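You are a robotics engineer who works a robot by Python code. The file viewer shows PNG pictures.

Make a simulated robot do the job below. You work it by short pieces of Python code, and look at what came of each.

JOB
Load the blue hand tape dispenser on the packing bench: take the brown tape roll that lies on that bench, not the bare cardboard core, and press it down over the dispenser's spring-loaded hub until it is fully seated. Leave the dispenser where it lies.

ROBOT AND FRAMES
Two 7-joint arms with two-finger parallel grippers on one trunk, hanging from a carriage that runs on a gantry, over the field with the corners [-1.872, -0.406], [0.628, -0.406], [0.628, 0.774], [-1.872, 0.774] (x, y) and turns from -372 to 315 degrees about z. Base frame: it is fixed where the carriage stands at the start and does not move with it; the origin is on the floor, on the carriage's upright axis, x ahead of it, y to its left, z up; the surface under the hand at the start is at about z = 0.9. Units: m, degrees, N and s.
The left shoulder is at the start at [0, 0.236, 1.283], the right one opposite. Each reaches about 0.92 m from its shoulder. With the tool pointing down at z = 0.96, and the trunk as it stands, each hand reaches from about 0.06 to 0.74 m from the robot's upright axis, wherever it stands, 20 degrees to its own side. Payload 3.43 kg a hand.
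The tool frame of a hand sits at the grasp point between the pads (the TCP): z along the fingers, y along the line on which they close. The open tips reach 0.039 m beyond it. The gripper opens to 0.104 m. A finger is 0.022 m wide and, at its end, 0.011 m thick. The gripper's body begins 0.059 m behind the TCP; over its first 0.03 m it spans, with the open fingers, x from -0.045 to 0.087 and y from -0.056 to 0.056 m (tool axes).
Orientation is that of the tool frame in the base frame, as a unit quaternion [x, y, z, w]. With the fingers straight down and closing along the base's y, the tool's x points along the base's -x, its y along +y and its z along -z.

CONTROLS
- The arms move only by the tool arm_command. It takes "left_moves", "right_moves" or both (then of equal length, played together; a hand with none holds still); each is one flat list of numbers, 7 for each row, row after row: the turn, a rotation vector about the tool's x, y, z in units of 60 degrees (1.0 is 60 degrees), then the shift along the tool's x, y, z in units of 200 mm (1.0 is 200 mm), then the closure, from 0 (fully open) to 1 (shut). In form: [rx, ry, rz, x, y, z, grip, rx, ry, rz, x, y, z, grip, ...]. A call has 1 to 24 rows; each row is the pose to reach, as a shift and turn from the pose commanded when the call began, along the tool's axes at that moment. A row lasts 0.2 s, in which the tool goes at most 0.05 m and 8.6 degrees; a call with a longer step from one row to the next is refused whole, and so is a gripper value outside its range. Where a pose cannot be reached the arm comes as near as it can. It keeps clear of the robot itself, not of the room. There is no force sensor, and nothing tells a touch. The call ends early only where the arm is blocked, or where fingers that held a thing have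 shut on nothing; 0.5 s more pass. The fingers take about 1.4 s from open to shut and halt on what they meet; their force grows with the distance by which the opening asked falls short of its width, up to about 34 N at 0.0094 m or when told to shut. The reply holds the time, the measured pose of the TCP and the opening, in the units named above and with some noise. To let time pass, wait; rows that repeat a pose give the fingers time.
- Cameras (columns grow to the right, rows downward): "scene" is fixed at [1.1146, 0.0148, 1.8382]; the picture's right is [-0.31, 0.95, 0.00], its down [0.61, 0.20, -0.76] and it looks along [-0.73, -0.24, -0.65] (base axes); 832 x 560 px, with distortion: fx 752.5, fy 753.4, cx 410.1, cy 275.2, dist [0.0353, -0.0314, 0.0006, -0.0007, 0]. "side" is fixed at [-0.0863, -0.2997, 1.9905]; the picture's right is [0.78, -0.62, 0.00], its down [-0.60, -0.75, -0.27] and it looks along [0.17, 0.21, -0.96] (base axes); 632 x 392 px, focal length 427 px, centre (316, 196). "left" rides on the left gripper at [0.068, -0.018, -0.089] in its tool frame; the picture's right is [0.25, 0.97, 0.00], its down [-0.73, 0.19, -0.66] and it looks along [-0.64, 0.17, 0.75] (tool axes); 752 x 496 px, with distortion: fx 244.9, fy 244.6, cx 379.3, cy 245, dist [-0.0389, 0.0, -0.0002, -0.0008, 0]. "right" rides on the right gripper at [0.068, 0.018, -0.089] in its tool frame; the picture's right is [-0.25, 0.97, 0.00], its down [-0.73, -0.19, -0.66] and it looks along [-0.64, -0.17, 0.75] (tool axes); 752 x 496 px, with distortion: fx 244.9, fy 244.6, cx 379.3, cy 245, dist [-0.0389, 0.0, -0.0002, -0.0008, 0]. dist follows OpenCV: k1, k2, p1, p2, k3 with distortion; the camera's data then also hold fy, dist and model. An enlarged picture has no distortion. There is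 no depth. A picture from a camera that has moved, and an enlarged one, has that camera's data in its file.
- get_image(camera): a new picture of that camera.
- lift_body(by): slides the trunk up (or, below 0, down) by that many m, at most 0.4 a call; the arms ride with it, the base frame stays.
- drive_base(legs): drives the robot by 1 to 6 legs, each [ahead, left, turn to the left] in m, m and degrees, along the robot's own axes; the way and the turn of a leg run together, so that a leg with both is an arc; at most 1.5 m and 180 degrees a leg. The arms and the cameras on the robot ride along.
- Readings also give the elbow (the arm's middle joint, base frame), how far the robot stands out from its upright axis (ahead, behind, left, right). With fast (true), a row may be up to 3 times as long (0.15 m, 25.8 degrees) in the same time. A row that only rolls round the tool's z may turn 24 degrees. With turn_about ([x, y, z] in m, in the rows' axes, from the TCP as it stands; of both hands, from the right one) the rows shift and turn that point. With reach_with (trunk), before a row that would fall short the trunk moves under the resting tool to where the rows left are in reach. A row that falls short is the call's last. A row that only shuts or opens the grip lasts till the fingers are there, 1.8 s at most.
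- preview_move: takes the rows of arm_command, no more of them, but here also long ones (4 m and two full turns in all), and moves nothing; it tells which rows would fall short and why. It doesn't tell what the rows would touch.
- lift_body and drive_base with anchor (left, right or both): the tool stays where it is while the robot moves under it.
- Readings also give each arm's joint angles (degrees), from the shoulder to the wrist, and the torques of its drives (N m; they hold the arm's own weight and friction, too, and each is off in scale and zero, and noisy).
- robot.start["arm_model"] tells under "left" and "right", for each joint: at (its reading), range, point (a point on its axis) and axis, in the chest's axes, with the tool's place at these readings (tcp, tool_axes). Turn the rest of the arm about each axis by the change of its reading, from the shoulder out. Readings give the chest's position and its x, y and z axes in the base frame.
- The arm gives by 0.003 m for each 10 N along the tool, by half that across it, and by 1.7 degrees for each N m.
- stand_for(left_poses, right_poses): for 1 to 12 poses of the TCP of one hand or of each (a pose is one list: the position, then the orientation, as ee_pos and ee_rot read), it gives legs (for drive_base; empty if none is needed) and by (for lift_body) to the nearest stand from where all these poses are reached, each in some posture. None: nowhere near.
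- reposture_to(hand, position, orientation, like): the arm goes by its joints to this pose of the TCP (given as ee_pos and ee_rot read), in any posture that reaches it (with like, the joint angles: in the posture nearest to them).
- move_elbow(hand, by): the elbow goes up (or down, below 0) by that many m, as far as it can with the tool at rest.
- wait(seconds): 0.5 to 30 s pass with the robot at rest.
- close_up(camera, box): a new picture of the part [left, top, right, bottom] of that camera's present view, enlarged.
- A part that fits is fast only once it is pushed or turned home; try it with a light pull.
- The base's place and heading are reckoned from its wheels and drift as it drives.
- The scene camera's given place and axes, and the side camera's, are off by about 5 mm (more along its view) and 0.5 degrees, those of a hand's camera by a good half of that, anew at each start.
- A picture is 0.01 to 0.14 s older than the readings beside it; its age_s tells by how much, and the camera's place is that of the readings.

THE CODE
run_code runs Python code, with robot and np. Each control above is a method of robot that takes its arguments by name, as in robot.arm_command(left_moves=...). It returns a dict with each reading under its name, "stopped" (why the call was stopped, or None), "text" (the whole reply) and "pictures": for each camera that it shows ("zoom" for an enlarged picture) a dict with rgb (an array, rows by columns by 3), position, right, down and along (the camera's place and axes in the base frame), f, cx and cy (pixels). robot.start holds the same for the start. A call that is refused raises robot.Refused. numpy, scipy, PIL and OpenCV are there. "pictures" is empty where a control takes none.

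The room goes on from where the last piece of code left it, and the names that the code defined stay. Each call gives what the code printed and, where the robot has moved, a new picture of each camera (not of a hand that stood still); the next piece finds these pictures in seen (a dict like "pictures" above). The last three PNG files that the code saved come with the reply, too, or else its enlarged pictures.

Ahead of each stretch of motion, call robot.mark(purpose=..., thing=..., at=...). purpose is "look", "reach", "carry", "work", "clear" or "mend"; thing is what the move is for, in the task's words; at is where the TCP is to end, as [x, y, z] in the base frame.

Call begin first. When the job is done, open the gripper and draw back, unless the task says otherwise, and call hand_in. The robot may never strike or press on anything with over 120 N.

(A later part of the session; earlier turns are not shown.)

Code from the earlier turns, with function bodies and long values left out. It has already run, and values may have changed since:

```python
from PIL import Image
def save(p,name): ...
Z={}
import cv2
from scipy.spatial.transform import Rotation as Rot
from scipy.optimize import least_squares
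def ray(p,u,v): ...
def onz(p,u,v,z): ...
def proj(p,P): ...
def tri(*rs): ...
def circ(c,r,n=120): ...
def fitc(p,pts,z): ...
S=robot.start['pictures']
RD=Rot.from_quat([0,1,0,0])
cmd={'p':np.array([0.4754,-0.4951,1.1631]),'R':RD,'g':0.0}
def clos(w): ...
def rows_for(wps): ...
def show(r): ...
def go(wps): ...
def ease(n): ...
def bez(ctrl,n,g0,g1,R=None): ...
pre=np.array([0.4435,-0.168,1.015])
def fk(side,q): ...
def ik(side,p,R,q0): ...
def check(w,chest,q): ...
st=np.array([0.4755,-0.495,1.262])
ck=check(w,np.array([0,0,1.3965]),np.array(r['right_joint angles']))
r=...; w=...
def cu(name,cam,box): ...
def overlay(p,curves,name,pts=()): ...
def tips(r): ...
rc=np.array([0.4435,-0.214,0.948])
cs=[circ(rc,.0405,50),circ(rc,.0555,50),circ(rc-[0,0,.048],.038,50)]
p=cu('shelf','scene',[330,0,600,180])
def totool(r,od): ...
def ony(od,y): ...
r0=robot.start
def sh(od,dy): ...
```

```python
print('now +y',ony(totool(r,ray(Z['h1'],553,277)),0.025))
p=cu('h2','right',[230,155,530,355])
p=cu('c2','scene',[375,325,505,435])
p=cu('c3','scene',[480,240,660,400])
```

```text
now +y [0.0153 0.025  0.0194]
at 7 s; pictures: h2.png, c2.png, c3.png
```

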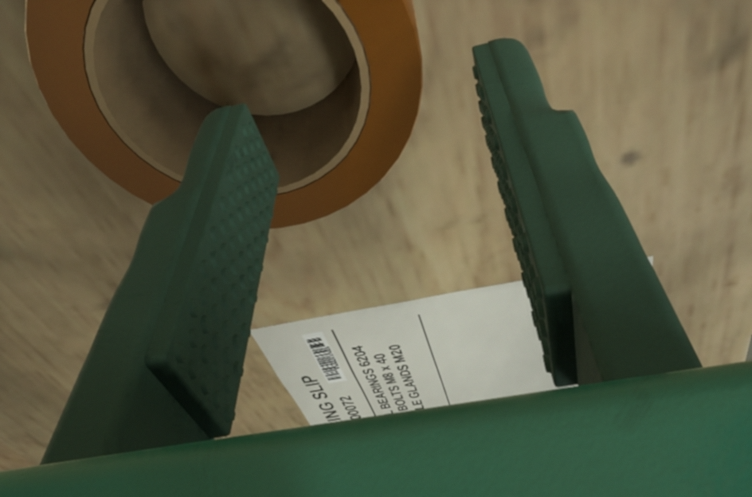

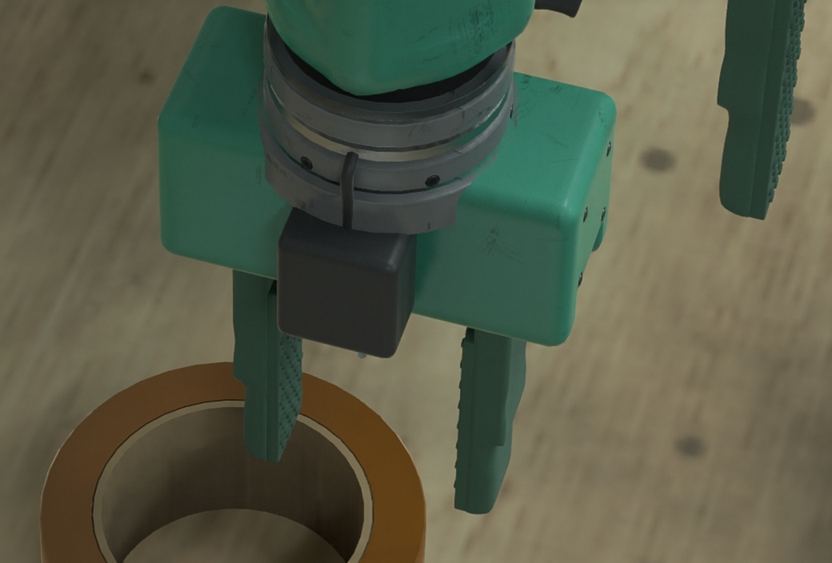

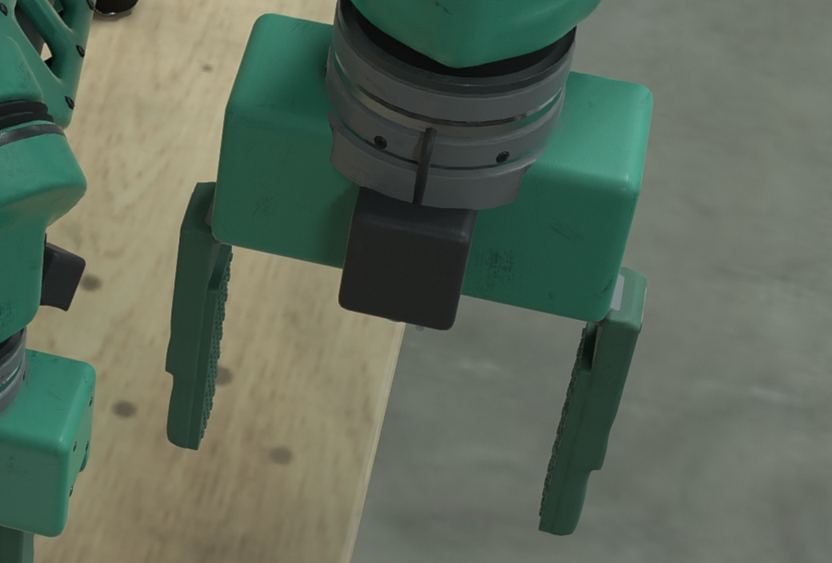

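```python
def onx(od,x):
    o,d=od;return (o+d*(x-o[0])/d[0]).round(4)
print('open')
for p,uv,x in [('fl',(446,55),.011),('fl',(489,127),-.0095),('fl',(307,303),.011),('fl',(393,375),-.0095),('fr',(184,75),.011),('fr',(346,290),.011),('fr',(325,400),-.0095)]: print(onx(totool(r0,ray(Z[p],*uv)),x))
print('now')
for uv,x in [((245,104),.011),((277,175),-.0095),((163,362),.011),((229,434),-.0095),((473,47),.011),((547,294),.011),((556,384),-.0095)]: print(onx(totool(r,ray(Z['h2'],*uv)),x))
print('scene right', [onx(totool(r,ray(Z['c2'],*uv)),-.0105) for uv in [(279,462),(455,508)]])
rl={'right_ee_pos':r['left_ee_pos'],'right_ee_rot':r['left_ee_rot']}
print('scene left', [onx(totool(rl,ray(Z['c3'],*uv)),-.0105) for uv in [(197,450),(539,530)]])
```

```text
open
[ 0.011  -0.0518  0.0366]
[-0.0095 -0.0517  0.0367]
[ 0.011  -0.0524 -0.0311]
[-0.0095 -0.0516 -0.0304]
[0.011  0.0525 0.0388]
[ 0.011   0.0526 -0.0297]
[-0.0095  0.0527 -0.0295]
now
[ 0.011  -0.0259  0.0277]
[-0.0095 -0.0261  0.0279]
[ 0.011  -0.0258 -0.0417]
[-0.0095 -0.0253 -0.0412]
[0.011  0.0256 0.0284]
[ 0.011   0.0256 -0.0413]
[-0.0095  0.0256 -0.0408]
scene right [array([-0.0105, -0.0273,  0.0273]), array([-0.0105,  0.0237,  0.0274])]
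scene left [array([-0.0105, -0.0542,  0.0385]), array([-0.0105,  0.0514,  0.0388])]
at 7 s; pictures: none, as the robot has not moved
```

```python
tipz=lambda w:0.0386-0.2*(0.104-w)
gp=np.array([0.445,-0.165,0.954])
robot.mark(purpose='reach',thing='brown tape roll',at=gp.tolist())
w=bez([cmd['p'],gp+[0,0,.035],gp],6,cmd['g'],clos(0.04))+[(gp,RD,1.0)]
r=go(w)
p=cu('g1','right',[170,75,500,335])
p=cu('g2','scene',[350,375,490,480])
```

```text
stopped None
time 10.0
right_ee_pos [0.4456, -0.1648, 0.9531]
right_ee_rot [0.002, 1.0, 0.001, -0.001]
right_grip_width 0.0002
right_joint angles [-8.9, -20.0, 58.2, 62.0, 136.4, 124.8, 145.4]
right_joint torques [0.63, 13.16, 13.67, 8.85, 0.21, -0.04, 0.01]
right_elbow [0.0721, -0.2233, 1.1431]
robot x, y, heading [-0.0, -0.0025, -0.3]
chest position [-0.0006, -0.0002, 1.3947]
stands out [0.595, 0.135, 0.33, 0.317]
at 10 s; pictures: scene, right, side, g1.png, g2.png
```

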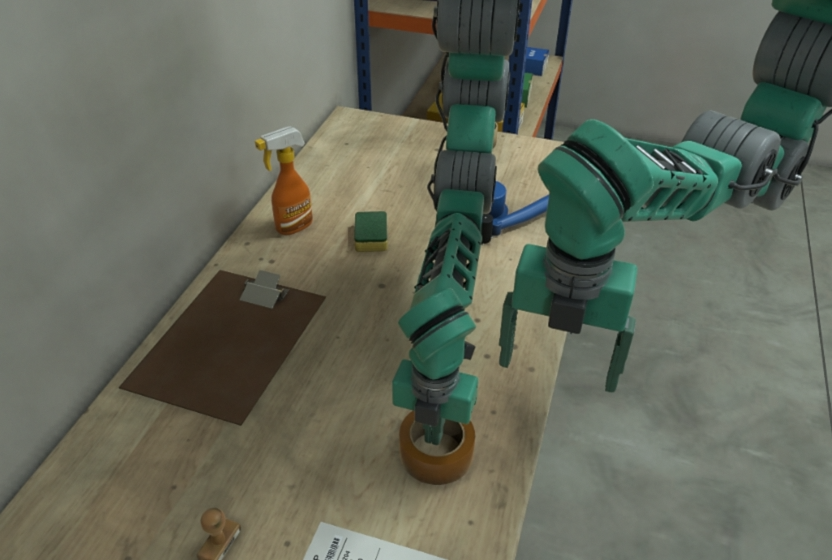

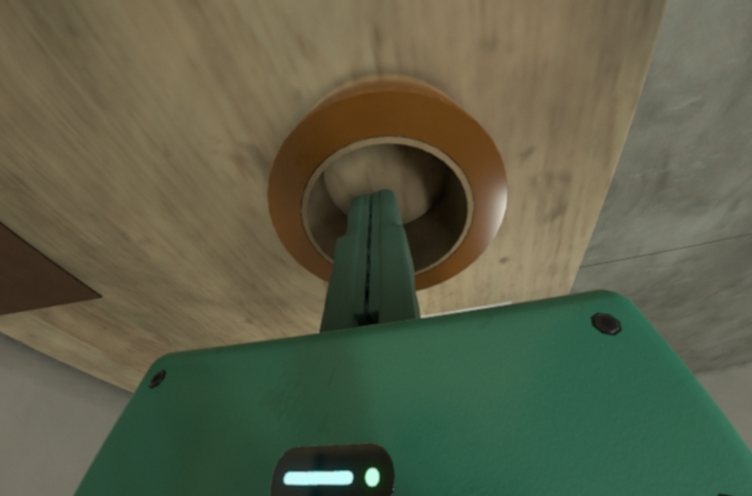

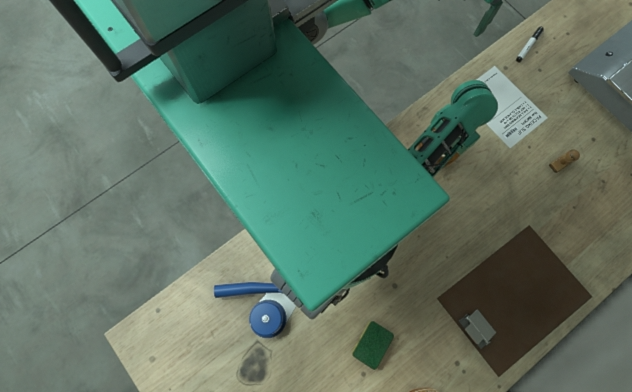

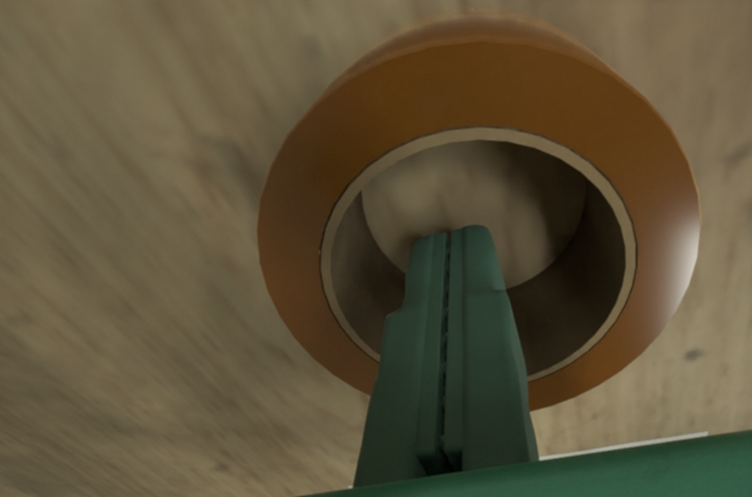

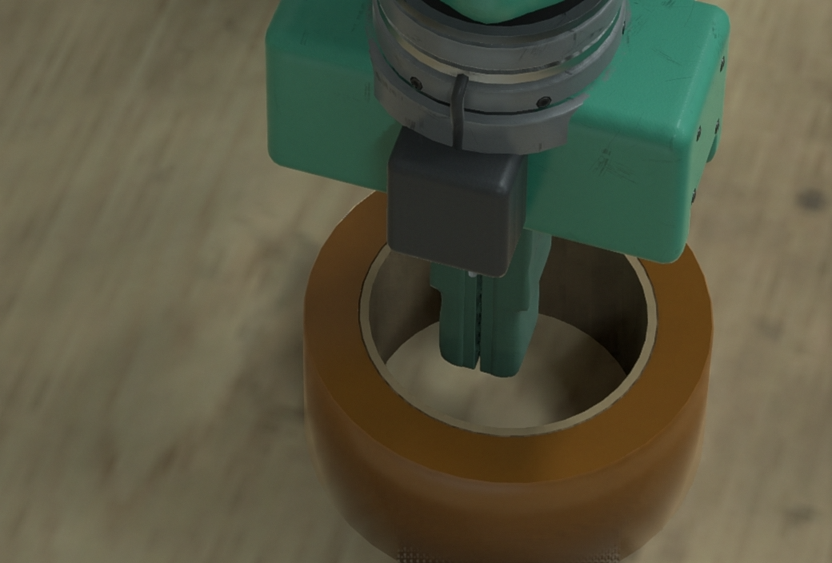

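```python
print(r['text'])
print(np.round([x[0] for x in w],4),[round(x[2],3) for x in w])
for z in (.945,.948,.951): print(z,'hand',fitc(Z['g1'],[(320,262),(482,126),(637,255),(380,155),(590,160),(360,343),(590,342)],z),fitc(Z['g1'],[(258,235),(701,220),(300,347),(640,355),(290,130)],z),
  'scene',fitc(Z['g2'],[(360,305),(658,318),(505,436),(400,395),(620,395)],z),fitc(Z['g2'],[(304,315),(713,320),(350,213),(505,483)],z))
for z in (.895,.9,.905): print(z,fitc(Z['g1'],[(362,200),(385,255),(550,265),(586,190)],z))
print('tip',onx(totool(r,ray(Z['g1'],449,232)),.011),onx(totool(r,ray(Z['g2'],479,369)),-.0105))
p=cu('g3','scene',[370,395,505,495])
p=cu('g4','right',[240,60,540,320])
```

```text
time: 10.0
left_ee_pos: [0.5314, -0.0047, 1.2622]
left_ee_rot: [0.0, 1.0, 0.001, 0.0]
left_grip_width: 0.1042
left_joint angles: [-24.4, 32.0, 72.5, 13.4, 106.3, 163.4, 130.6]
left_joint torques: [0.42, 22.91, 14.91, 9.6, -0.3, 0.18, 0.03]
left_elbow: [0.2122, 0.1412, 1.3321]
right_ee_pos: [0.4456, -0.1648, 0.9531]
right_ee_rot: [0.002, 1.0, 0.001, -0.001]
right_grip_width: 0.0002
right_joint angles: [-8.9, -20.0, 58.2, 62.0, 136.4, 124.8, 145.4]
right_joint torques: [0.63, 13.16, 13.67, 8.85, 0.21, -0.04, 0.01]
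right_elbow: [0.0721, -0.2233, 1.1431]
right joints allow a turn about the tool's z of: [30.0, -320.0]
trunk travel left (down, up): [-0.41, 0.23]
robot x, y, heading: [-0.0, -0.0025, -0.3]
stands out: [0.595, 0.135, 0.33, 0.317]
chest position: [-0.0006, -0.0002, 1.3947]
chest axes: [[1.0, 0.0, 0.0], [0.0, 1.0, 0.0], [0.0, 0.0, 1.0]]
[[ 0.4437 -0.1675  1.0105]
 [ 0.4442 -0.1665  0.9992]
 [ 0.4447 -0.1656  0.9846]
 [ 0.4449 -0.1652  0.9698]
 [ 0.445  -0.165   0.9585]
 [ 0.445  -0.165   0.954 ]
 [ 0.445  -0.165   0.954 ]] [np.float64(0.526), np.float64(0.544), np.float64(0.567), np.float64(0.59), np.float64(0.608), np.float64(0.615), 1.0]
0.945 hand (array([ 0.4452, -0.1594,  0.0409]), np.float64(0.0007)) (array([ 0.4463, -0.1598,  0.057 ]), np.float64(0.0005)) scene (array([ 0.4412, -0.1629,  0.0406]), np.float64(0.0004)) (array([ 0.4415, -0.1628,  0.0556]), np.float64(0.0002))
0.948 hand (array([ 0.4431, -0.159 ,  0.0396]), np.float64(0.0007)) (array([ 0.4442, -0.1594,  0.0553]), np.float64(0.0005)) scene (array([ 0.4435, -0.1623,  0.0404]), np.float64(0.0004)) (array([ 0.4437, -0.1622,  0.0554]), np.float64(0.0002))
0.951 hand (array([ 0.441 , -0.1586,  0.0384]), np.float64(0.0007)) (array([ 0.4421, -0.1589,  0.0535]), np.float64(0.0004)) scene (array([ 0.4458, -0.1618,  0.0403]), np.float64(0.0004)) (array([ 0.446 , -0.1616,  0.0552]), np.float64(0.0002))
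0.895 (array([ 0.4467, -0.1598,  0.0394]), np.float64(0.0))
0.9 (array([ 0.4443, -0.1593,  0.038 ]), np.float64(0.0))
0.905 (array([ 0.442 , -0.1589,  0.0367]), np.float64(0.0))
tip [0.011  0.0002 0.0201] [-0.0105 -0.0018  0.0162]
at 10 s; pictures: g3.png, g4.png
```

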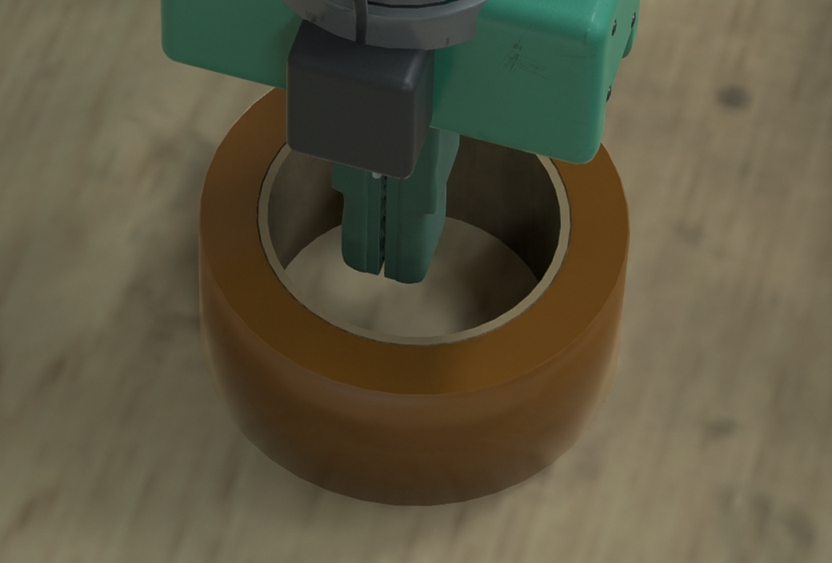

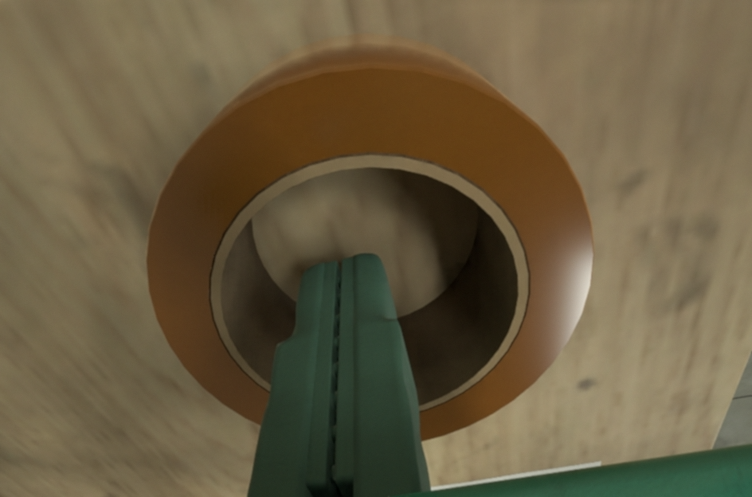

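```python
gp=np.array([0.4445,-0.206,0.9525])
robot.mark(purpose='mend',thing='brown tape roll',at=gp.tolist())
ys=[-.165,-.165,-.165,-.168,-.178,-.192,-.202,-.206,-.206,-.206,-.206,-.206,-.206]
zs=[.958,.970,.985,.998,1.005,1.005,1.0,.992,.982,.972,.962,.955,.9525]
ws=[.004,.014,.026,.038,.048,.05,.05,.05,.05,.05,.05,.05,.05]
w=[(np.array([0.4445,y,z]),RD,clos(o)) for y,z,o in zip(ys,zs,ws)]
r=go(w)
p=cu('g1','right',[280,40,640,320])
p=cu('g2','scene',[360,385,505,495])
```

```text
stopped None
time 12.9
right_ee_pos [0.4447, -0.2067, 0.9519]
right_ee_rot [0.003, 1.0, 0.001, 0.001]
right_grip_width 0.0501
right_joint angles [-3.7, -21.2, 57.5, 64.1, 136.4, 124.8, 140.2]
right_joint torques [-0.07, 12.94, 13.54, 8.26, 0.29, -0.15, 0.02]
right_elbow [0.0667, -0.2329, 1.1394]
robot x, y, heading [-0.0, -0.0025, -0.3]
chest position [-0.0006, -0.0002, 1.3947]
stands out [0.595, 0.134, 0.33, 0.311]
at 13 s; pictures: scene, right, side, g1.png, g2.png
```

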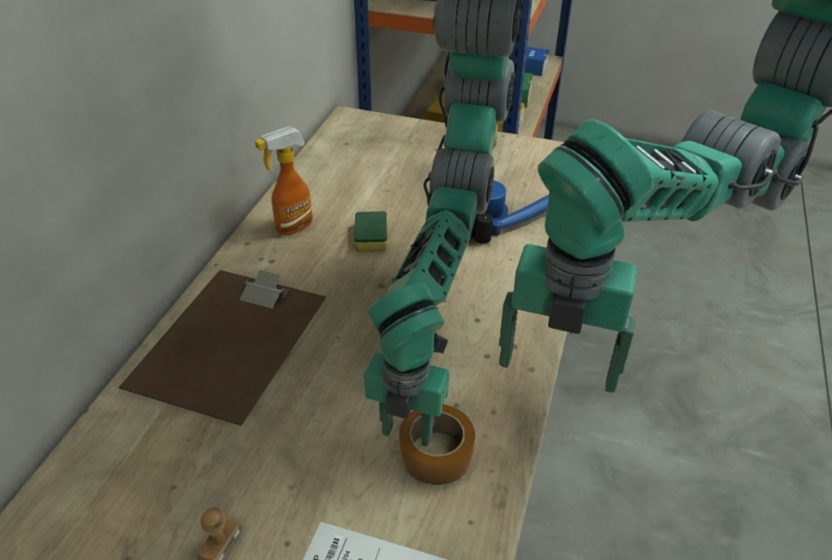

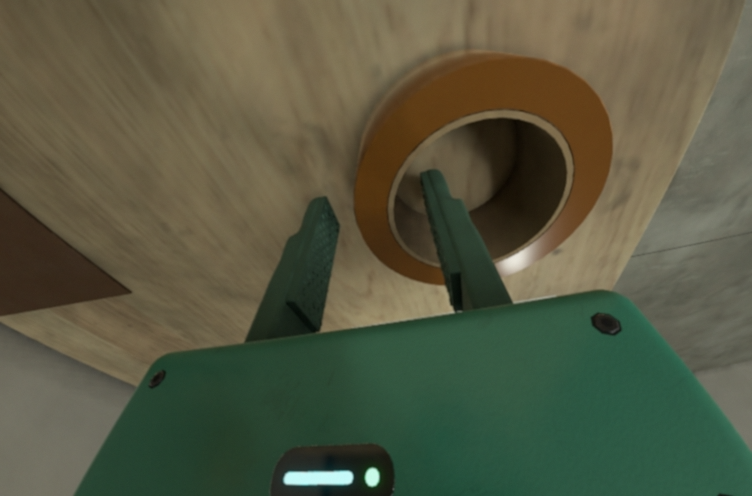

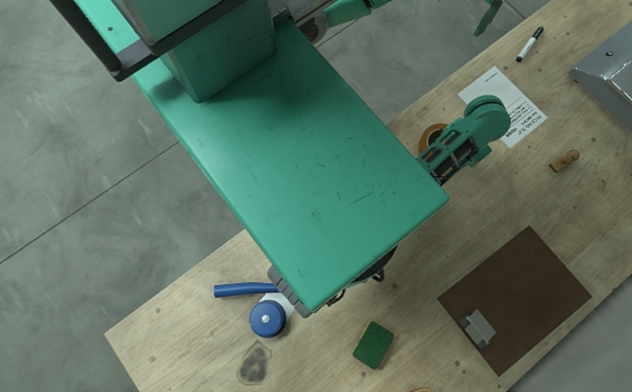

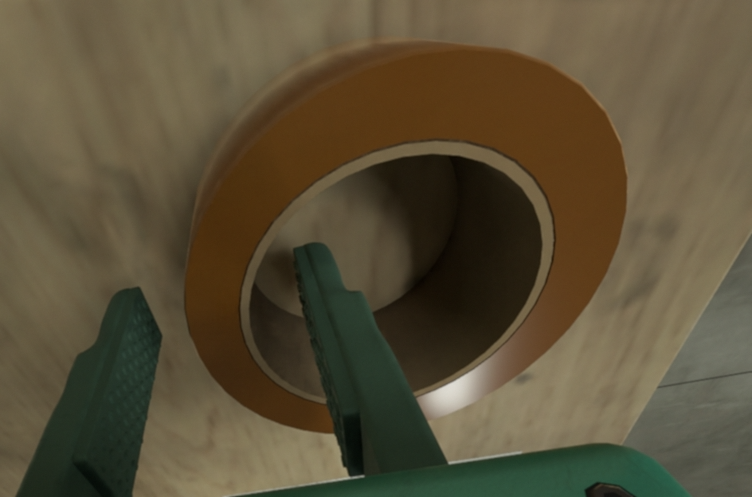

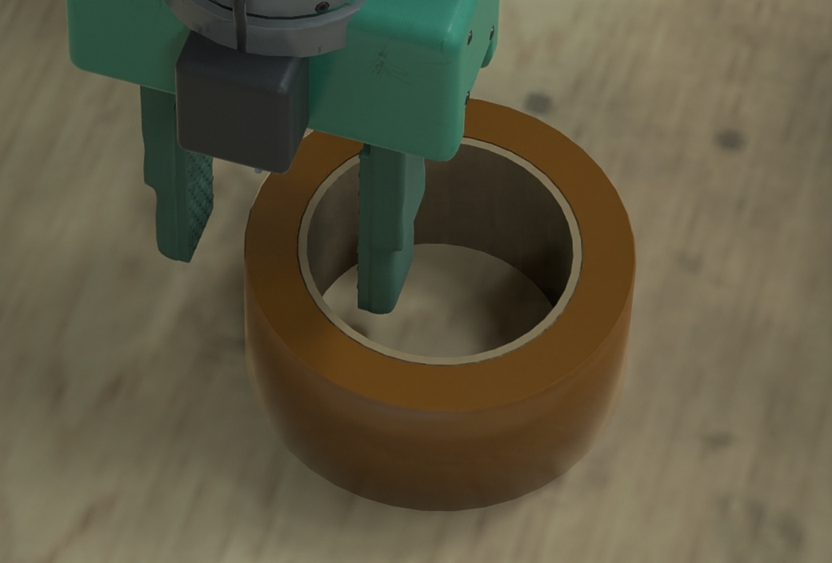

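```python
robot.mark(purpose='reach',thing='brown tape roll',at=gp.tolist())
r=go([(gp,RD,1.0)])
p=cu('g1','right',[280,40,640,320]);rg=r
if 0.012<r['right_grip_width']<0.024:
    up=np.array([0.4445,-0.282,1.05])
    robot.mark(purpose='carry',thing='brown tape roll',at=[-0.184,-0.282,1.05])
    w=bez([gp,gp+[0,0,.07],up],8,1,1)
    r=go(w)
    p=cu('g2','right',[280,40,640,320])
    u,v=proj(S['scene'],np.array(r['right_ee_pos'])+[0,.04,-.02])[0]
    p=cu('g3','scene',[int(u-75),int(v-55),int(u+75),int(v+55)])
```

```text
stopped None
time 14.1
right_ee_pos [0.4448, -0.2067, 0.9519]
right_ee_rot [0.003, 1.0, 0.001, 0.002]
right_grip_width 0.0197
right_joint angles [-3.7, -21.2, 57.4, 64.2, 136.4, 124.8, 140.2]
right_joint torques [0.19, 12.47, 13.55, 8.99, 0.32, -0.16, 0.15]
right_elbow [0.0667, -0.2329, 1.1394]
robot x, y, heading [-0.0, -0.0025, -0.3]
chest position [-0.0006, -0.0002, 1.3947]
stands out [0.595, 0.134, 0.33, 0.311]
stopped None
time 16.0
right_ee_pos [0.4436, -0.2827, 1.0508]
right_ee_rot [0.003, 1.0, 0.0, 0.002]
right_grip_width 0.0197
right_joint angles [6.0, -24.1, 71.7, 62.6, 124.4, 142.2, 118.6]
right_joint torques [0.51, 14.45, 14.44, 9.2, 0.24, -0.02, -0.01]
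right_elbow [0.0815, -0.2454, 1.1693]
robot x, y, heading [-0.0, -0.0025, -0.3]
chest position [-0.0009, -0.0011, 1.3985]
stands out [0.595, 0.144, 0.33, 0.342]
at 16 s; pictures: scene, right, side, g1.png, g2.png, g3.png
```

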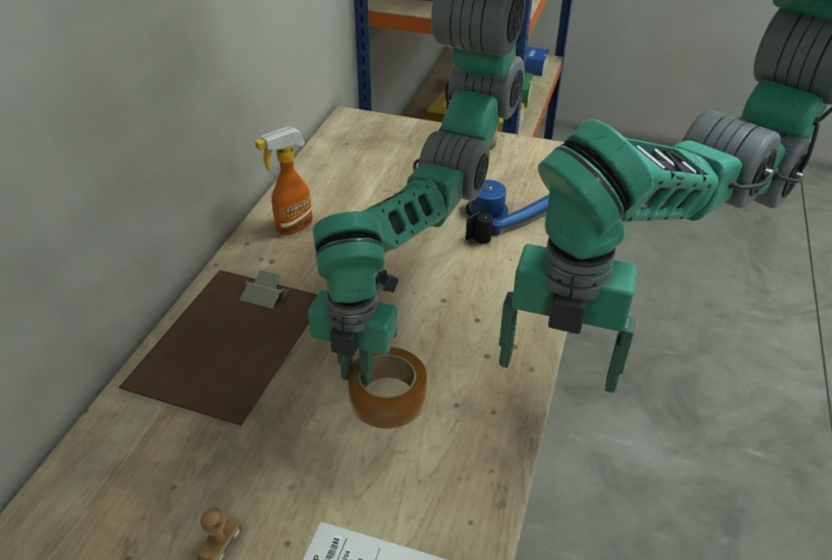

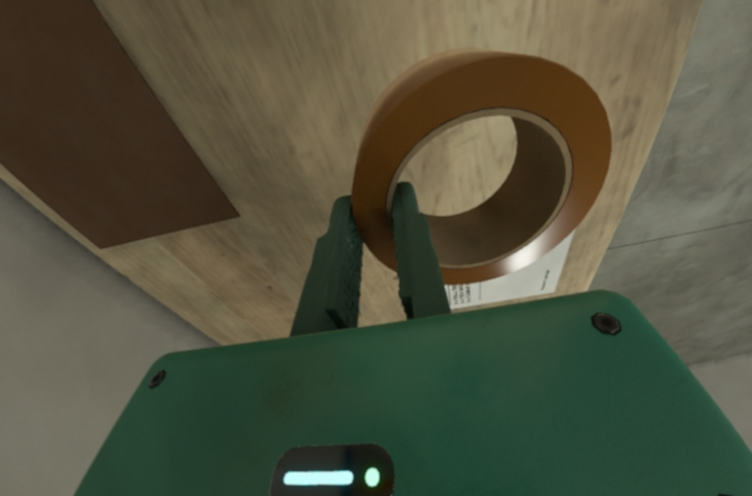

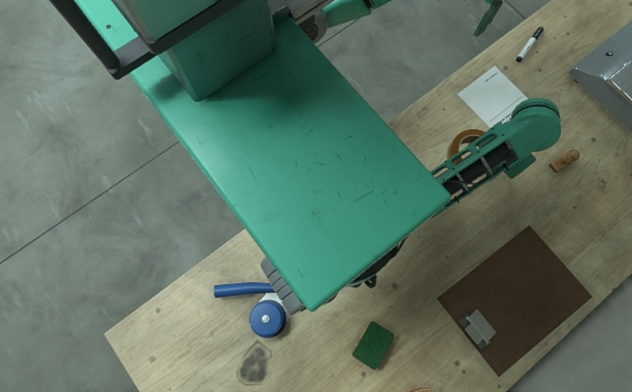

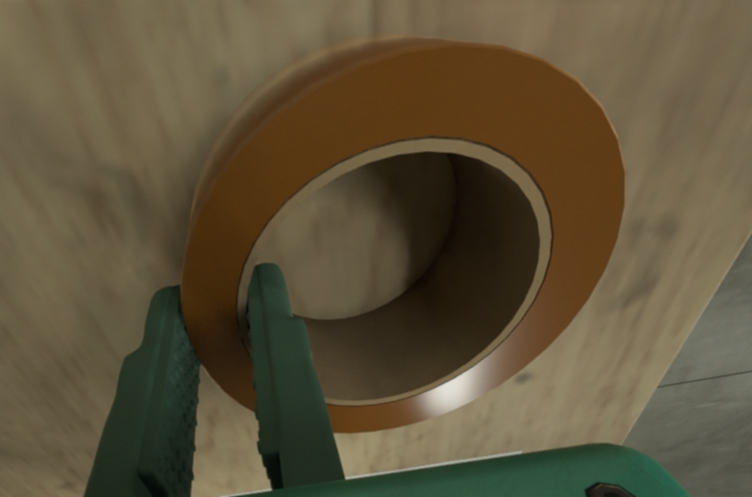

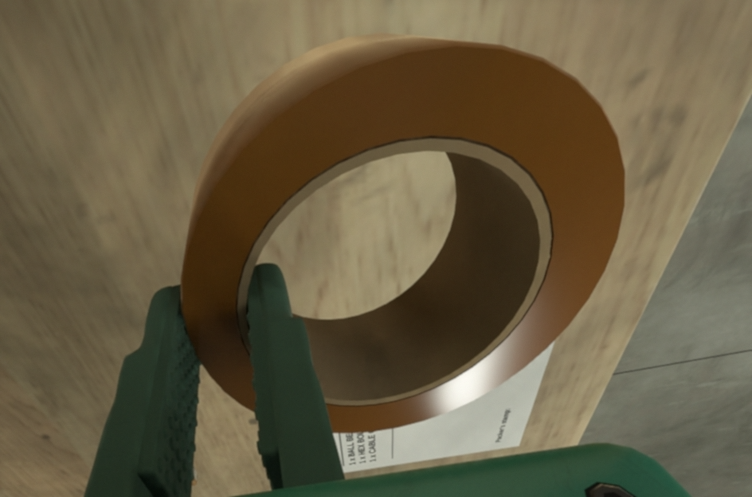

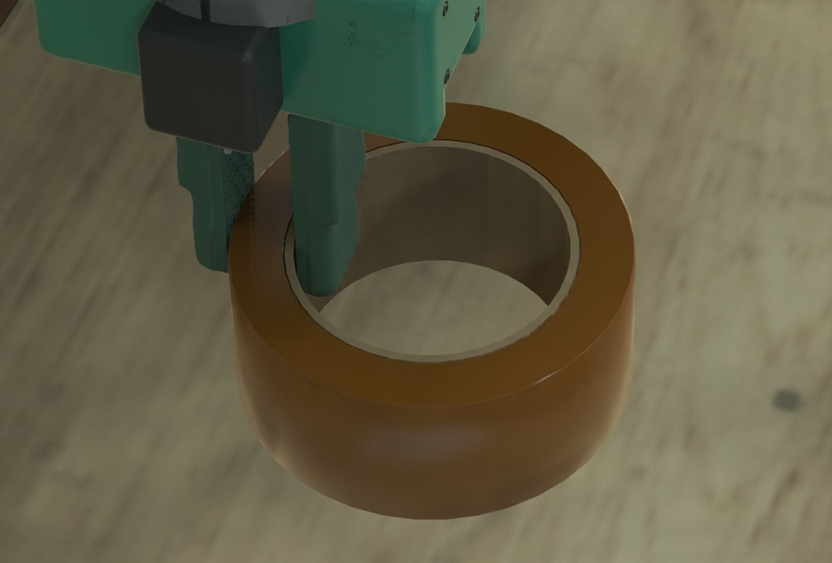

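```python
p=cu('cd0','scene',[450,165,575,255])
p=cu('sd0','side',[215,280,320,350])
hub=np.array([-0.184,-0.234,0.96])
d=hub[:2]-np.array([-0.2367,-0.4436])
v=np.pi/4*np.array([d[0]-d[1],d[0]+d[1]])
print(d,v)
robot.mark(purpose='carry',thing='brown tape roll',at=[-0.230,-0.234,1.05])
r=robot.drive_base(legs=[[float(v[0]),float(v[1]),-90.0]]);print(r['text'])
```

```text
[0.0527 0.2096] [-0.12322897  0.20600994]
time: 20.3
left_ee_pos: [0.0504, -0.3205, 1.2624]
left_ee_rot: [0.705, 0.71, 0.0, -0.001]
left_grip_width: 0.1042
left_joint angles: [-24.4, 31.3, 72.2, 14.3, 106.6, 163.0, 130.9]
left_joint torques: [0.67, 22.68, 14.86, 9.92, -0.23, 0.19, 0.04]
left_elbow: [0.193, -0.0035, 1.3335]
right_ee_pos: [-0.2279, -0.2355, 1.0513]
right_ee_rot: [0.707, 0.707, -0.001, 0.0]
right_grip_width: 0.0197
right_joint angles: [5.9, -23.9, 71.6, 62.4, 124.4, 142.2, 118.7]
right_joint torques: [0.59, 14.56, 14.52, 8.66, 0.22, 0.14, -0.02]
right_elbow: [-0.1925, 0.1299, 1.1704]
trunk travel left (down, up): [-0.412, 0.228]
robot x, y, heading: [0.0514, 0.2103, -89.4]
stands out: [0.595, 0.144, 0.33, 0.342]
chest position: [0.0507, 0.2106, 1.3992]
chest axes: [[0.0064, -1.0, 0.0], [1.0, 0.0064, 0.0], [0.0, 0.0, 1.0]]
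cut short: leg 1
at 20 s; pictures: scene, right, left, side, cd0.png, sd0.png
```

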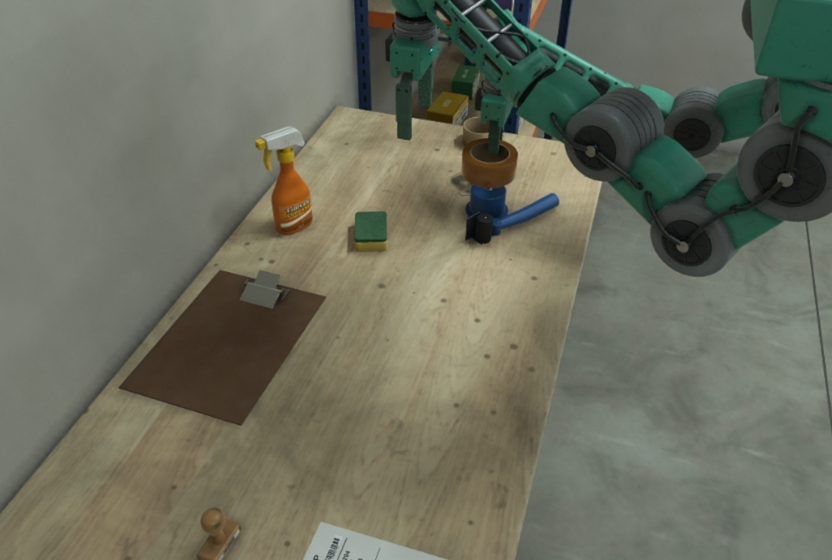

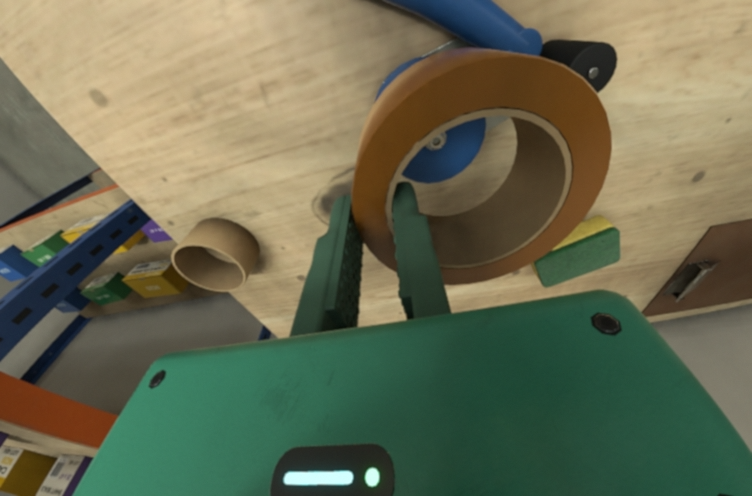

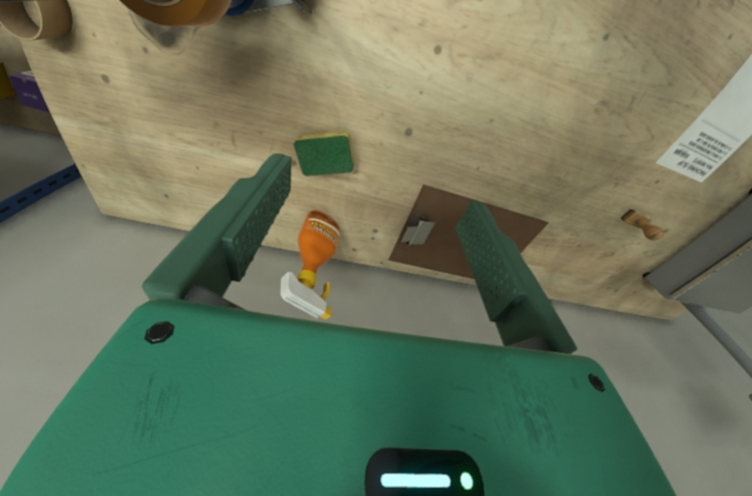

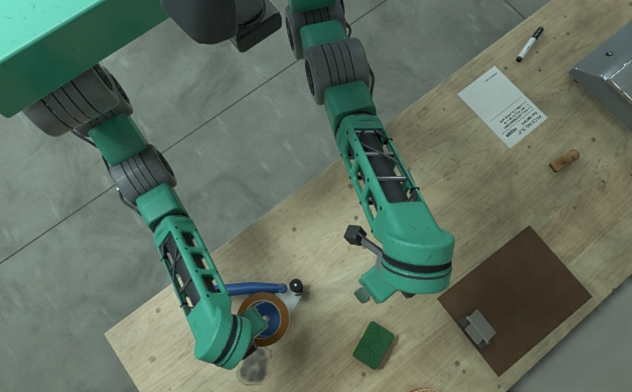

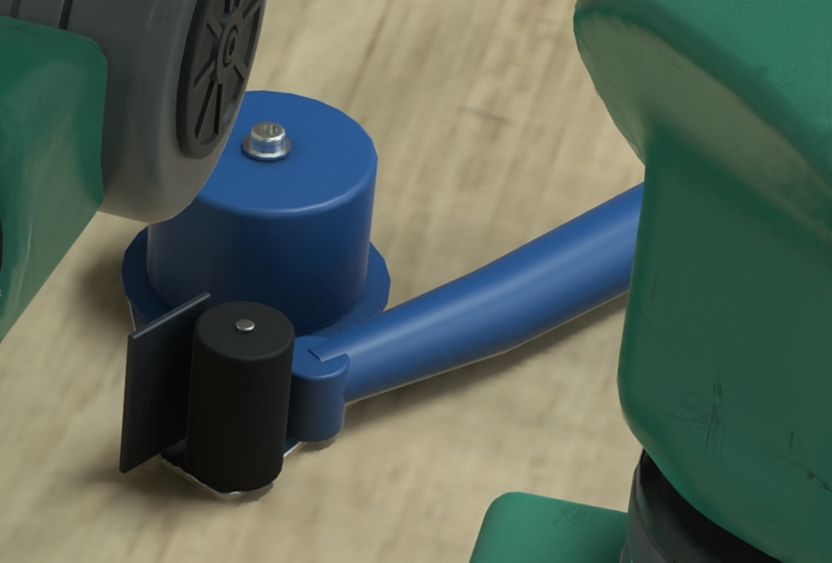

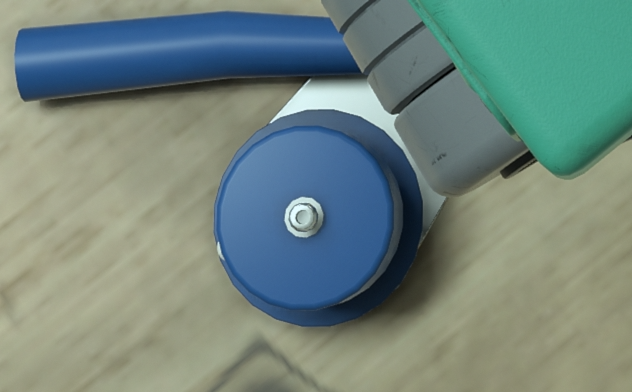

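```python
rh=r
p=cu('a1','side',[212,286,318,352])
p=cu('a2','scene',[420,130,560,225])
p=cu('a3','right',[330,70,630,280])
```

```text
at 20 s; pictures: a1.png, a2.png, a3.png
```

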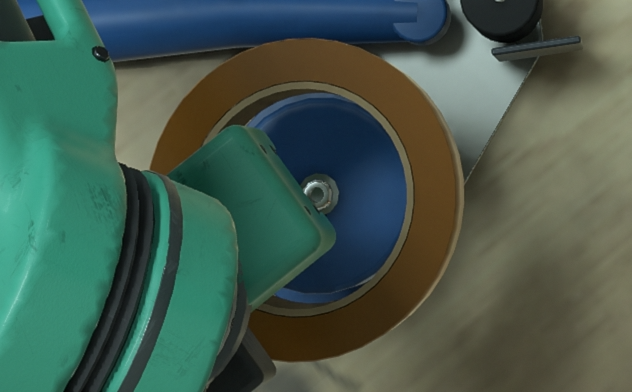

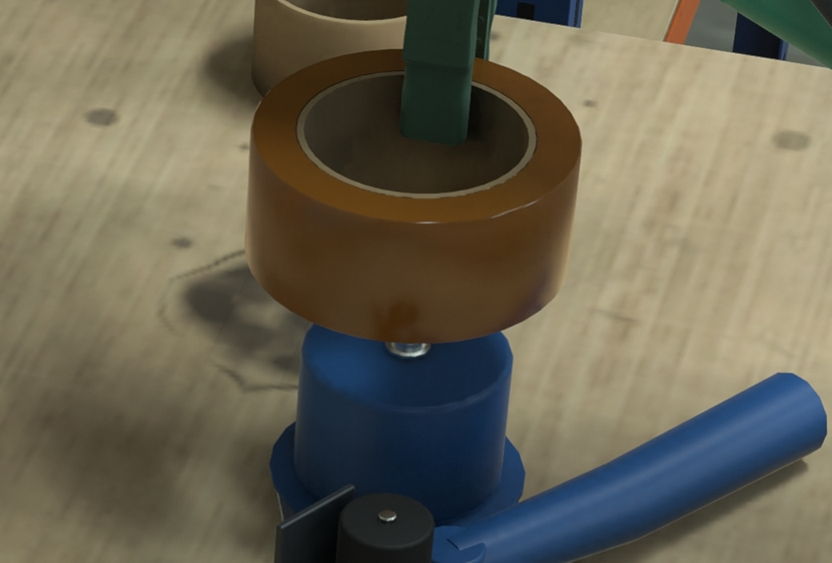

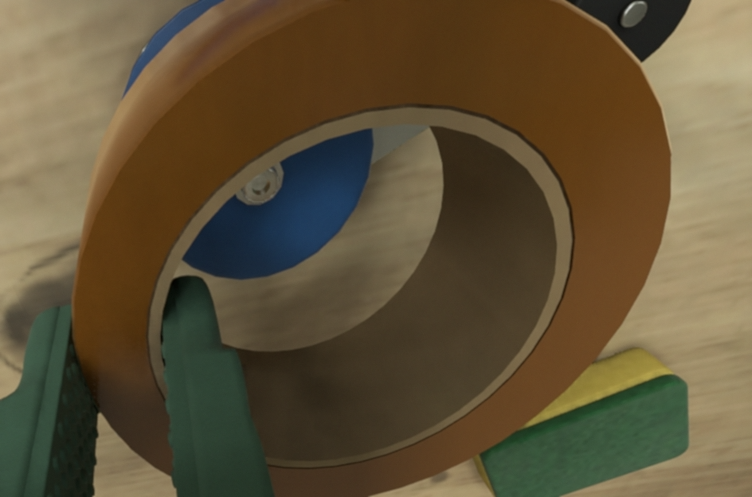

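```python
from scipy.ndimage import map_coordinates,gaussian_filter
def refine(p,c,rad,mode='dark',span=0.0018,angs=None,it=3,fixr=False):
    im=gaussian_filter(np.asarray(p['rgb'],float),(0.7,0.7,0));c=np.array(c,float)
    angs=np.radians(np.arange(0,360,3) if angs is None else angs)
    for _ in range(it):
        pts=[];sc=[]
        for a in angs:
            rr=rad+np.linspace(-span,span,61);P=c+np.stack([rr*np.cos(a),rr*np.sin(a),0*rr],1)
            uv=proj(p,P)
            if uv.min()<1 or uv[:,0].max()>im.shape[1]-2 or uv[:,1].max()>im.shape[0]-2: continue
            I=np.stack([map_coordinates(im[...,k],[uv[:,1],uv[:,0]],order=1) for k in range(3)],1)
            if mode=='dark':
                g=I.sum(1);s=np.zeros(61);s[10:-10]=np.minimum(g[:-20],g[20:])-g[10:-10]
            else:
                s=np.zeros(61);s[3:-3]=np.linalg.norm(I[6:]-I[:-6],axis=1)
            k=s.argmax();pts.append(P[k,:2]);sc.append(s[k])
        pts=np.array(pts);sc=np.array(sc);pts=pts[sc>0.4*np.median(sc)]
        f=lambda x:(np.linalg.norm(pts-x[:2],axis=1)-(rad if fixr else x[2]))*1000
        s=least_squares(f,[c[0],c[1],rad],loss='cauchy',f_scale=0.15,x_scale=.001)
        c[:2]=s.x[:2];rad=rad if fixr else s.x[2]
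    return np.r_[c[:2],rad].round(4),int((abs(s.fun)<.3).sum())
zt=rh['right_ee_pos'][2]-0.0035
for z in (zt-.002,zt,zt+.002):
    a=fitc(Z['a1'],[(305,82),(414,195),(300,317),(220,122),(380,281)],z)[0]
    b=fitc(Z['a2'],[(298,126),(537,139),(420,197),(380,72)],z)[0]
    c=fitc(Z['a3'],[(420,105),(573,235),(148,335),(310,467),(480,403),(250,165)],z)[0]
    print(round(z,4),'roll top side',refine(Z['a1'],[*a[:2],z],a[2]),'scene',refine(Z['a2'],[*b[:2],z],b[2]),'hand',refine(Z['a3'],[*c[:2],z],c[2]))
    zb=z-.048
    c=fitc(Z['a3'],[(430,127),(443,190),(400,289),(270,351),(225,344)],zb)[0]
    print('   bottom hand',refine(Z['a3'],[*c[:2],zb],c[2],'edge',angs=np.arange(-140,10,2)),'scene',refine(Z['a2'],[*b[:2],zb],.0554,'edge',angs=np.arange(-70,90,2)))
for z in (.956,.958,.960,.962):
    a=fitc(Z['sd0'],[(217,216),(394,216),(305,126),(305,309)],z)[0]
    c=fitc(Z['a3'],[(372,130),(365,183),(315,250),(240,279),(185,260)],z)[0]
    b=onz(Z['cd0'],267,150,z)
    print(z,'hub side',refine(Z['sd0'],[*a[:2],z],a[2],'edge',span=.001),'washer',onz(Z['sd0'],304,217,z+.001).round(4),onz(Z['a1'],319.5,193.5,z+.001).round(4),'\n   scene washer',onz(Z['cd0'],267,147,z+.0015).round(4),'hand',c,'screw',onz(Z['a3'],262,187,z+.009).round(4))
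print('screw',tri(ray(Z['sd0'],302,217),ray(Z['cd0'],267.5,130)), tri(ray(Z['a3'],262,187),ray(Z['cd0'],267.5,130)),tri(ray(Z['a3'],262,187),ray(Z['sd0'],302,217)))
```

```text
1.0458 roll top side (array([-0.1819, -0.2368,  0.0407]), 83) scene (array([-0.1876, -0.2405,  0.0411]), 59) hand (array([-0.1829, -0.2334,  0.0404]), 84)
   bottom hand (array([-0.1833, -0.233 ,  0.038 ]), 69) scene (array([-0.1856, -0.24  ,  0.0547]), 67)
1.0478 roll top side (array([-0.1817, -0.237 ,  0.0406]), 83) scene (array([-0.1843, -0.2399,  0.041 ]), 60) hand (array([-0.1835, -0.2319,  0.0395]), 84)
   bottom hand (array([-0.1837, -0.232 ,  0.0375]), 69) scene (array([-0.1825, -0.2394,  0.0545]), 66)
1.0498 roll top side (array([-0.1815, -0.2371,  0.0406]), 83) scene (array([-0.181 , -0.2392,  0.0409]), 59) hand (array([-0.184 , -0.2305,  0.0386]), 84)
   bottom hand (array([-0.184 , -0.2311,  0.0369]), 69) scene (array([-0.1794, -0.2388,  0.0544]), 66)
0.956 hub side (array([-0.1846, -0.2345,  0.0369]), 85) washer [-0.1848 -0.2344  0.957 ] [-0.1841 -0.2344  0.957 ] 
   scene washer [-0.1904 -0.2379  0.9575] hand [-0.1858 -0.2299  0.0364] screw [-0.1852 -0.2312  0.965 ]
0.958 hub side (array([-0.1844, -0.2346,  0.0369]), 85) washer [-0.1846 -0.2346  0.959 ] [-0.1839 -0.2346  0.959 ] 
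   scene washer [-0.1875 -0.2373  0.9595] hand [-0.186  -0.2292  0.036 ] screw [-0.1855 -0.2305  0.967 ]
0.96 hub side (array([-0.1842, -0.2348,  0.0368]), 85) washer [-0.1844 -0.2347  0.961 ] [-0.1838 -0.2347  0.961 ] 
   scene washer [-0.1845 -0.2367  0.9615] hand [-0.1863 -0.2285  0.0356] screw [-0.1858 -0.2297  0.969 ]
0.962 hub side (array([-0.184 , -0.2349,  0.0367]), 86) washer [-0.1842 -0.2348  0.963 ] [-0.1836 -0.2348  0.963 ] 
   scene washer [-0.1815 -0.2361  0.9635] hand [-0.1865 -0.2278  0.0352] screw [-0.1861 -0.2289  0.971 ]
screw (array([-0.18402123, -0.23576468,  0.96878667]), [np.float64(0.0011362954204701473), np.float64(0.0011362954204702906)]) (array([-0.1854217 , -0.23417195,  0.96633367]), [np.float64(0.0032519077009194527), np.float64(0.0032519077009194137)]) (array([-0.18481149, -0.23378595,  0.95880888]), [np.float64(0.0005122116148181184), np.float64(0.000512211614818187)])
at 20 s; pictures: none, as the robot has not moved
```

```python
R2=Rot.from_euler('z',-90,degrees=True)*RD
print(R2.as_quat())
cmd.update(p=np.array(rh['right_ee_pos']),R=R2)
t1=cmd['p']+[-0.0024,0.0026,-0.037]
robot.mark(purpose='carry',thing='brown tape roll',at=[float(t1[0]),float(t1[1]),0.983])
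r=go(bez([cmd['p'],t1+[0,0,.02],t1],5,1,1));rb=r
p=cu('b1','side',[212,286,318,352])
p=cu('b2','scene',[420,145,560,240])
p=cu('b3','right',[330,70,630,280])
dz=r['right_ee_pos'][2]-rh['right_ee_pos'][2]
print('side',refine(Z['b1'],[-.1842,-.2345,1.047+dz],.0406),'scene',refine(Z['b2'],[-.1842,-.2366,1.0493+dz],.0409),'hand',refine(Z['b3'],[-.1853,-.2308,1.0458+dz],.0404))
```

```text
[0.70710678 0.70710678 0.         0.        ]
stopped None
time 21.6
right_ee_pos [-0.2291, -0.2323, 1.0134]
right_ee_rot [0.707, 0.707, -0.001, 0.0]
right_grip_width 0.0197
right_joint angles [6.3, -23.3, 65.2, 64.8, 129.2, 135.6, 123.2]
right_joint torques [0.41, 14.06, 14.47, 9.3, 0.42, -0.1, 0.12]
right_elbow [-0.1916, 0.1371, 1.1558]
robot x, y, heading [0.0514, 0.2103, -89.4]
chest position [0.0509, 0.2108, 1.3992]
stands out [0.595, 0.143, 0.33, 0.345]
side (array([-0.1841, -0.2337,  0.0407]), 81) scene (array([-0.1853, -0.2365,  0.0409]), 61) hand (array([-0.1859, -0.231 ,  0.0408]), 89)
at 22 s; pictures: scene, right, side, b1.png, b2.png, b3.png
```

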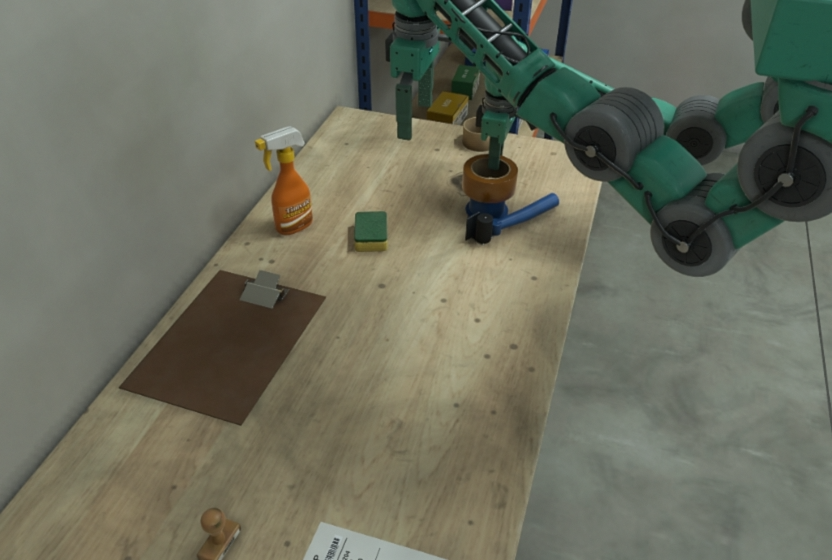

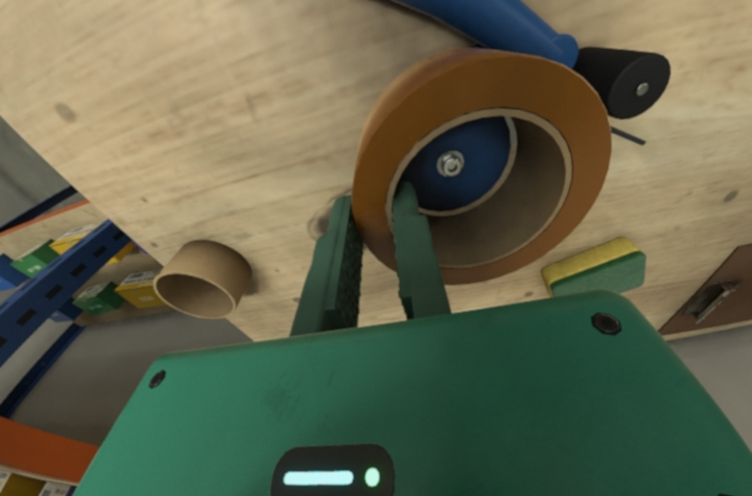

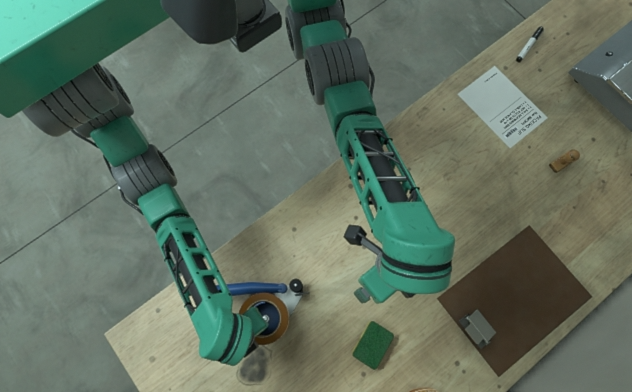

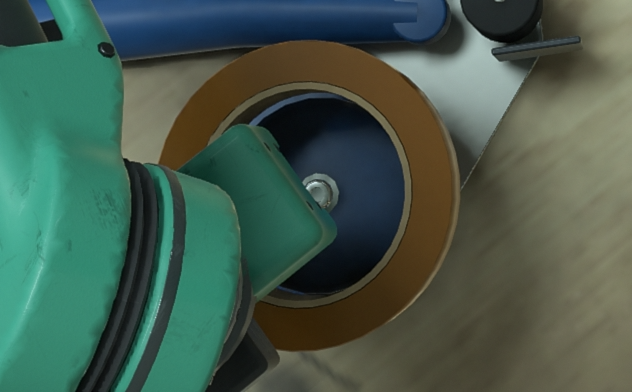

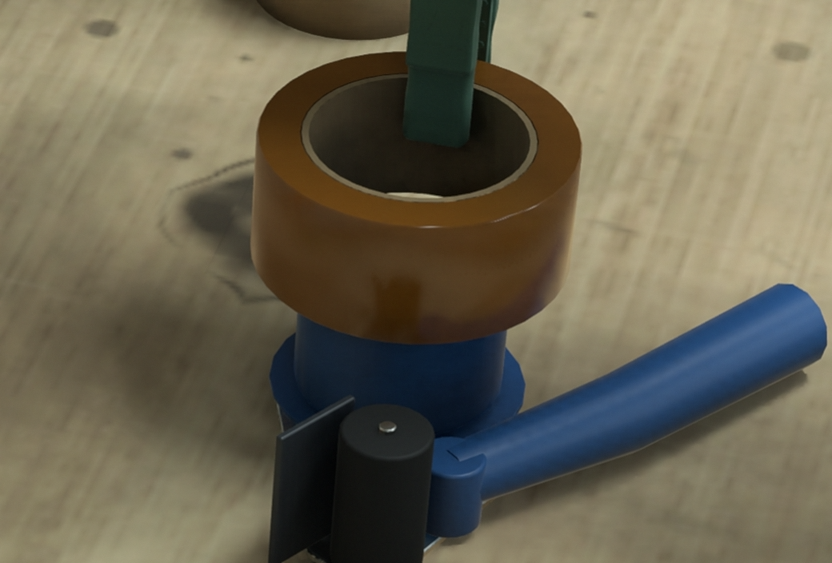

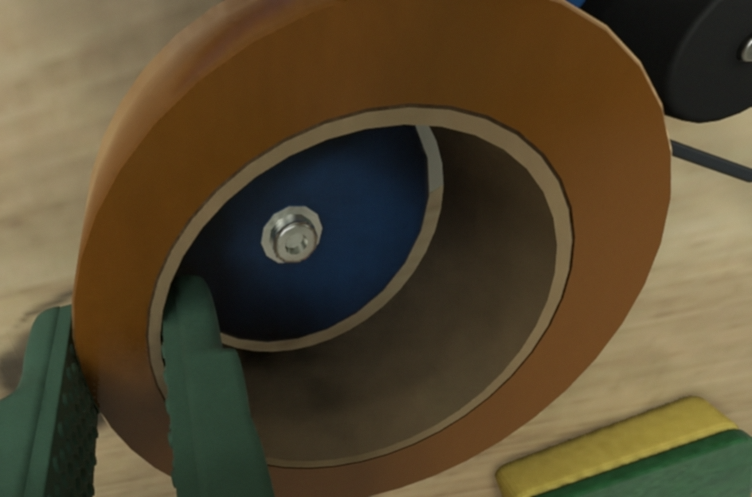

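```python
t2=cmd['p']+[0,-0.0006,-0.030]
robot.mark(purpose='work',thing='brown tape roll',at=t2.tolist())
r=go(bez([cmd['p'],t2+[0,0,.028],t2+[0,0,.026],t2],8,1,1));rc2=r
p=cu('d1','side',[212,286,318,352])
p=cu('d2','scene',[420,145,560,240])
p=cu('d3','right',[330,70,630,280])
dz=r['right_ee_pos'][2]-rh['right_ee_pos'][2]
print('side',refine(Z['d1'],[-.1842,-.2345,1.047+dz],.0406),'scene',refine(Z['d2'],[-.1842,-.2366,1.0493+dz],.0409),'hand',refine(Z['d3'],[-.1853,-.2308,1.0458+dz],.0404))
```

```text
stopped None
time 23.5
right_ee_pos [-0.2301, -0.2342, 0.9824]
right_ee_rot [0.707, 0.707, 0.0, 0.003]
right_grip_width 0.0197
right_joint angles [6.4, -21.8, 60.4, 65.1, 133.0, 130.3, 126.7]
right_joint torques [0.28, 12.53, 12.03, 7.57, 0.21, 0.0, 0.01]
right_elbow [-0.1926, 0.1409, 1.1446]
robot x, y, heading [0.0514, 0.2103, -89.4]
chest position [0.0508, 0.2106, 1.3992]
stands out [0.595, 0.138, 0.33, 0.347]
side (array([-0.1848, -0.2354,  0.0408]), 79) scene (array([-0.1849, -0.2369,  0.0408]), 24) hand (array([-0.1854, -0.2314,  0.04  ]), 22)
at 24 s; pictures: scene, right, side, d1.png, d2.png, d3.png
```

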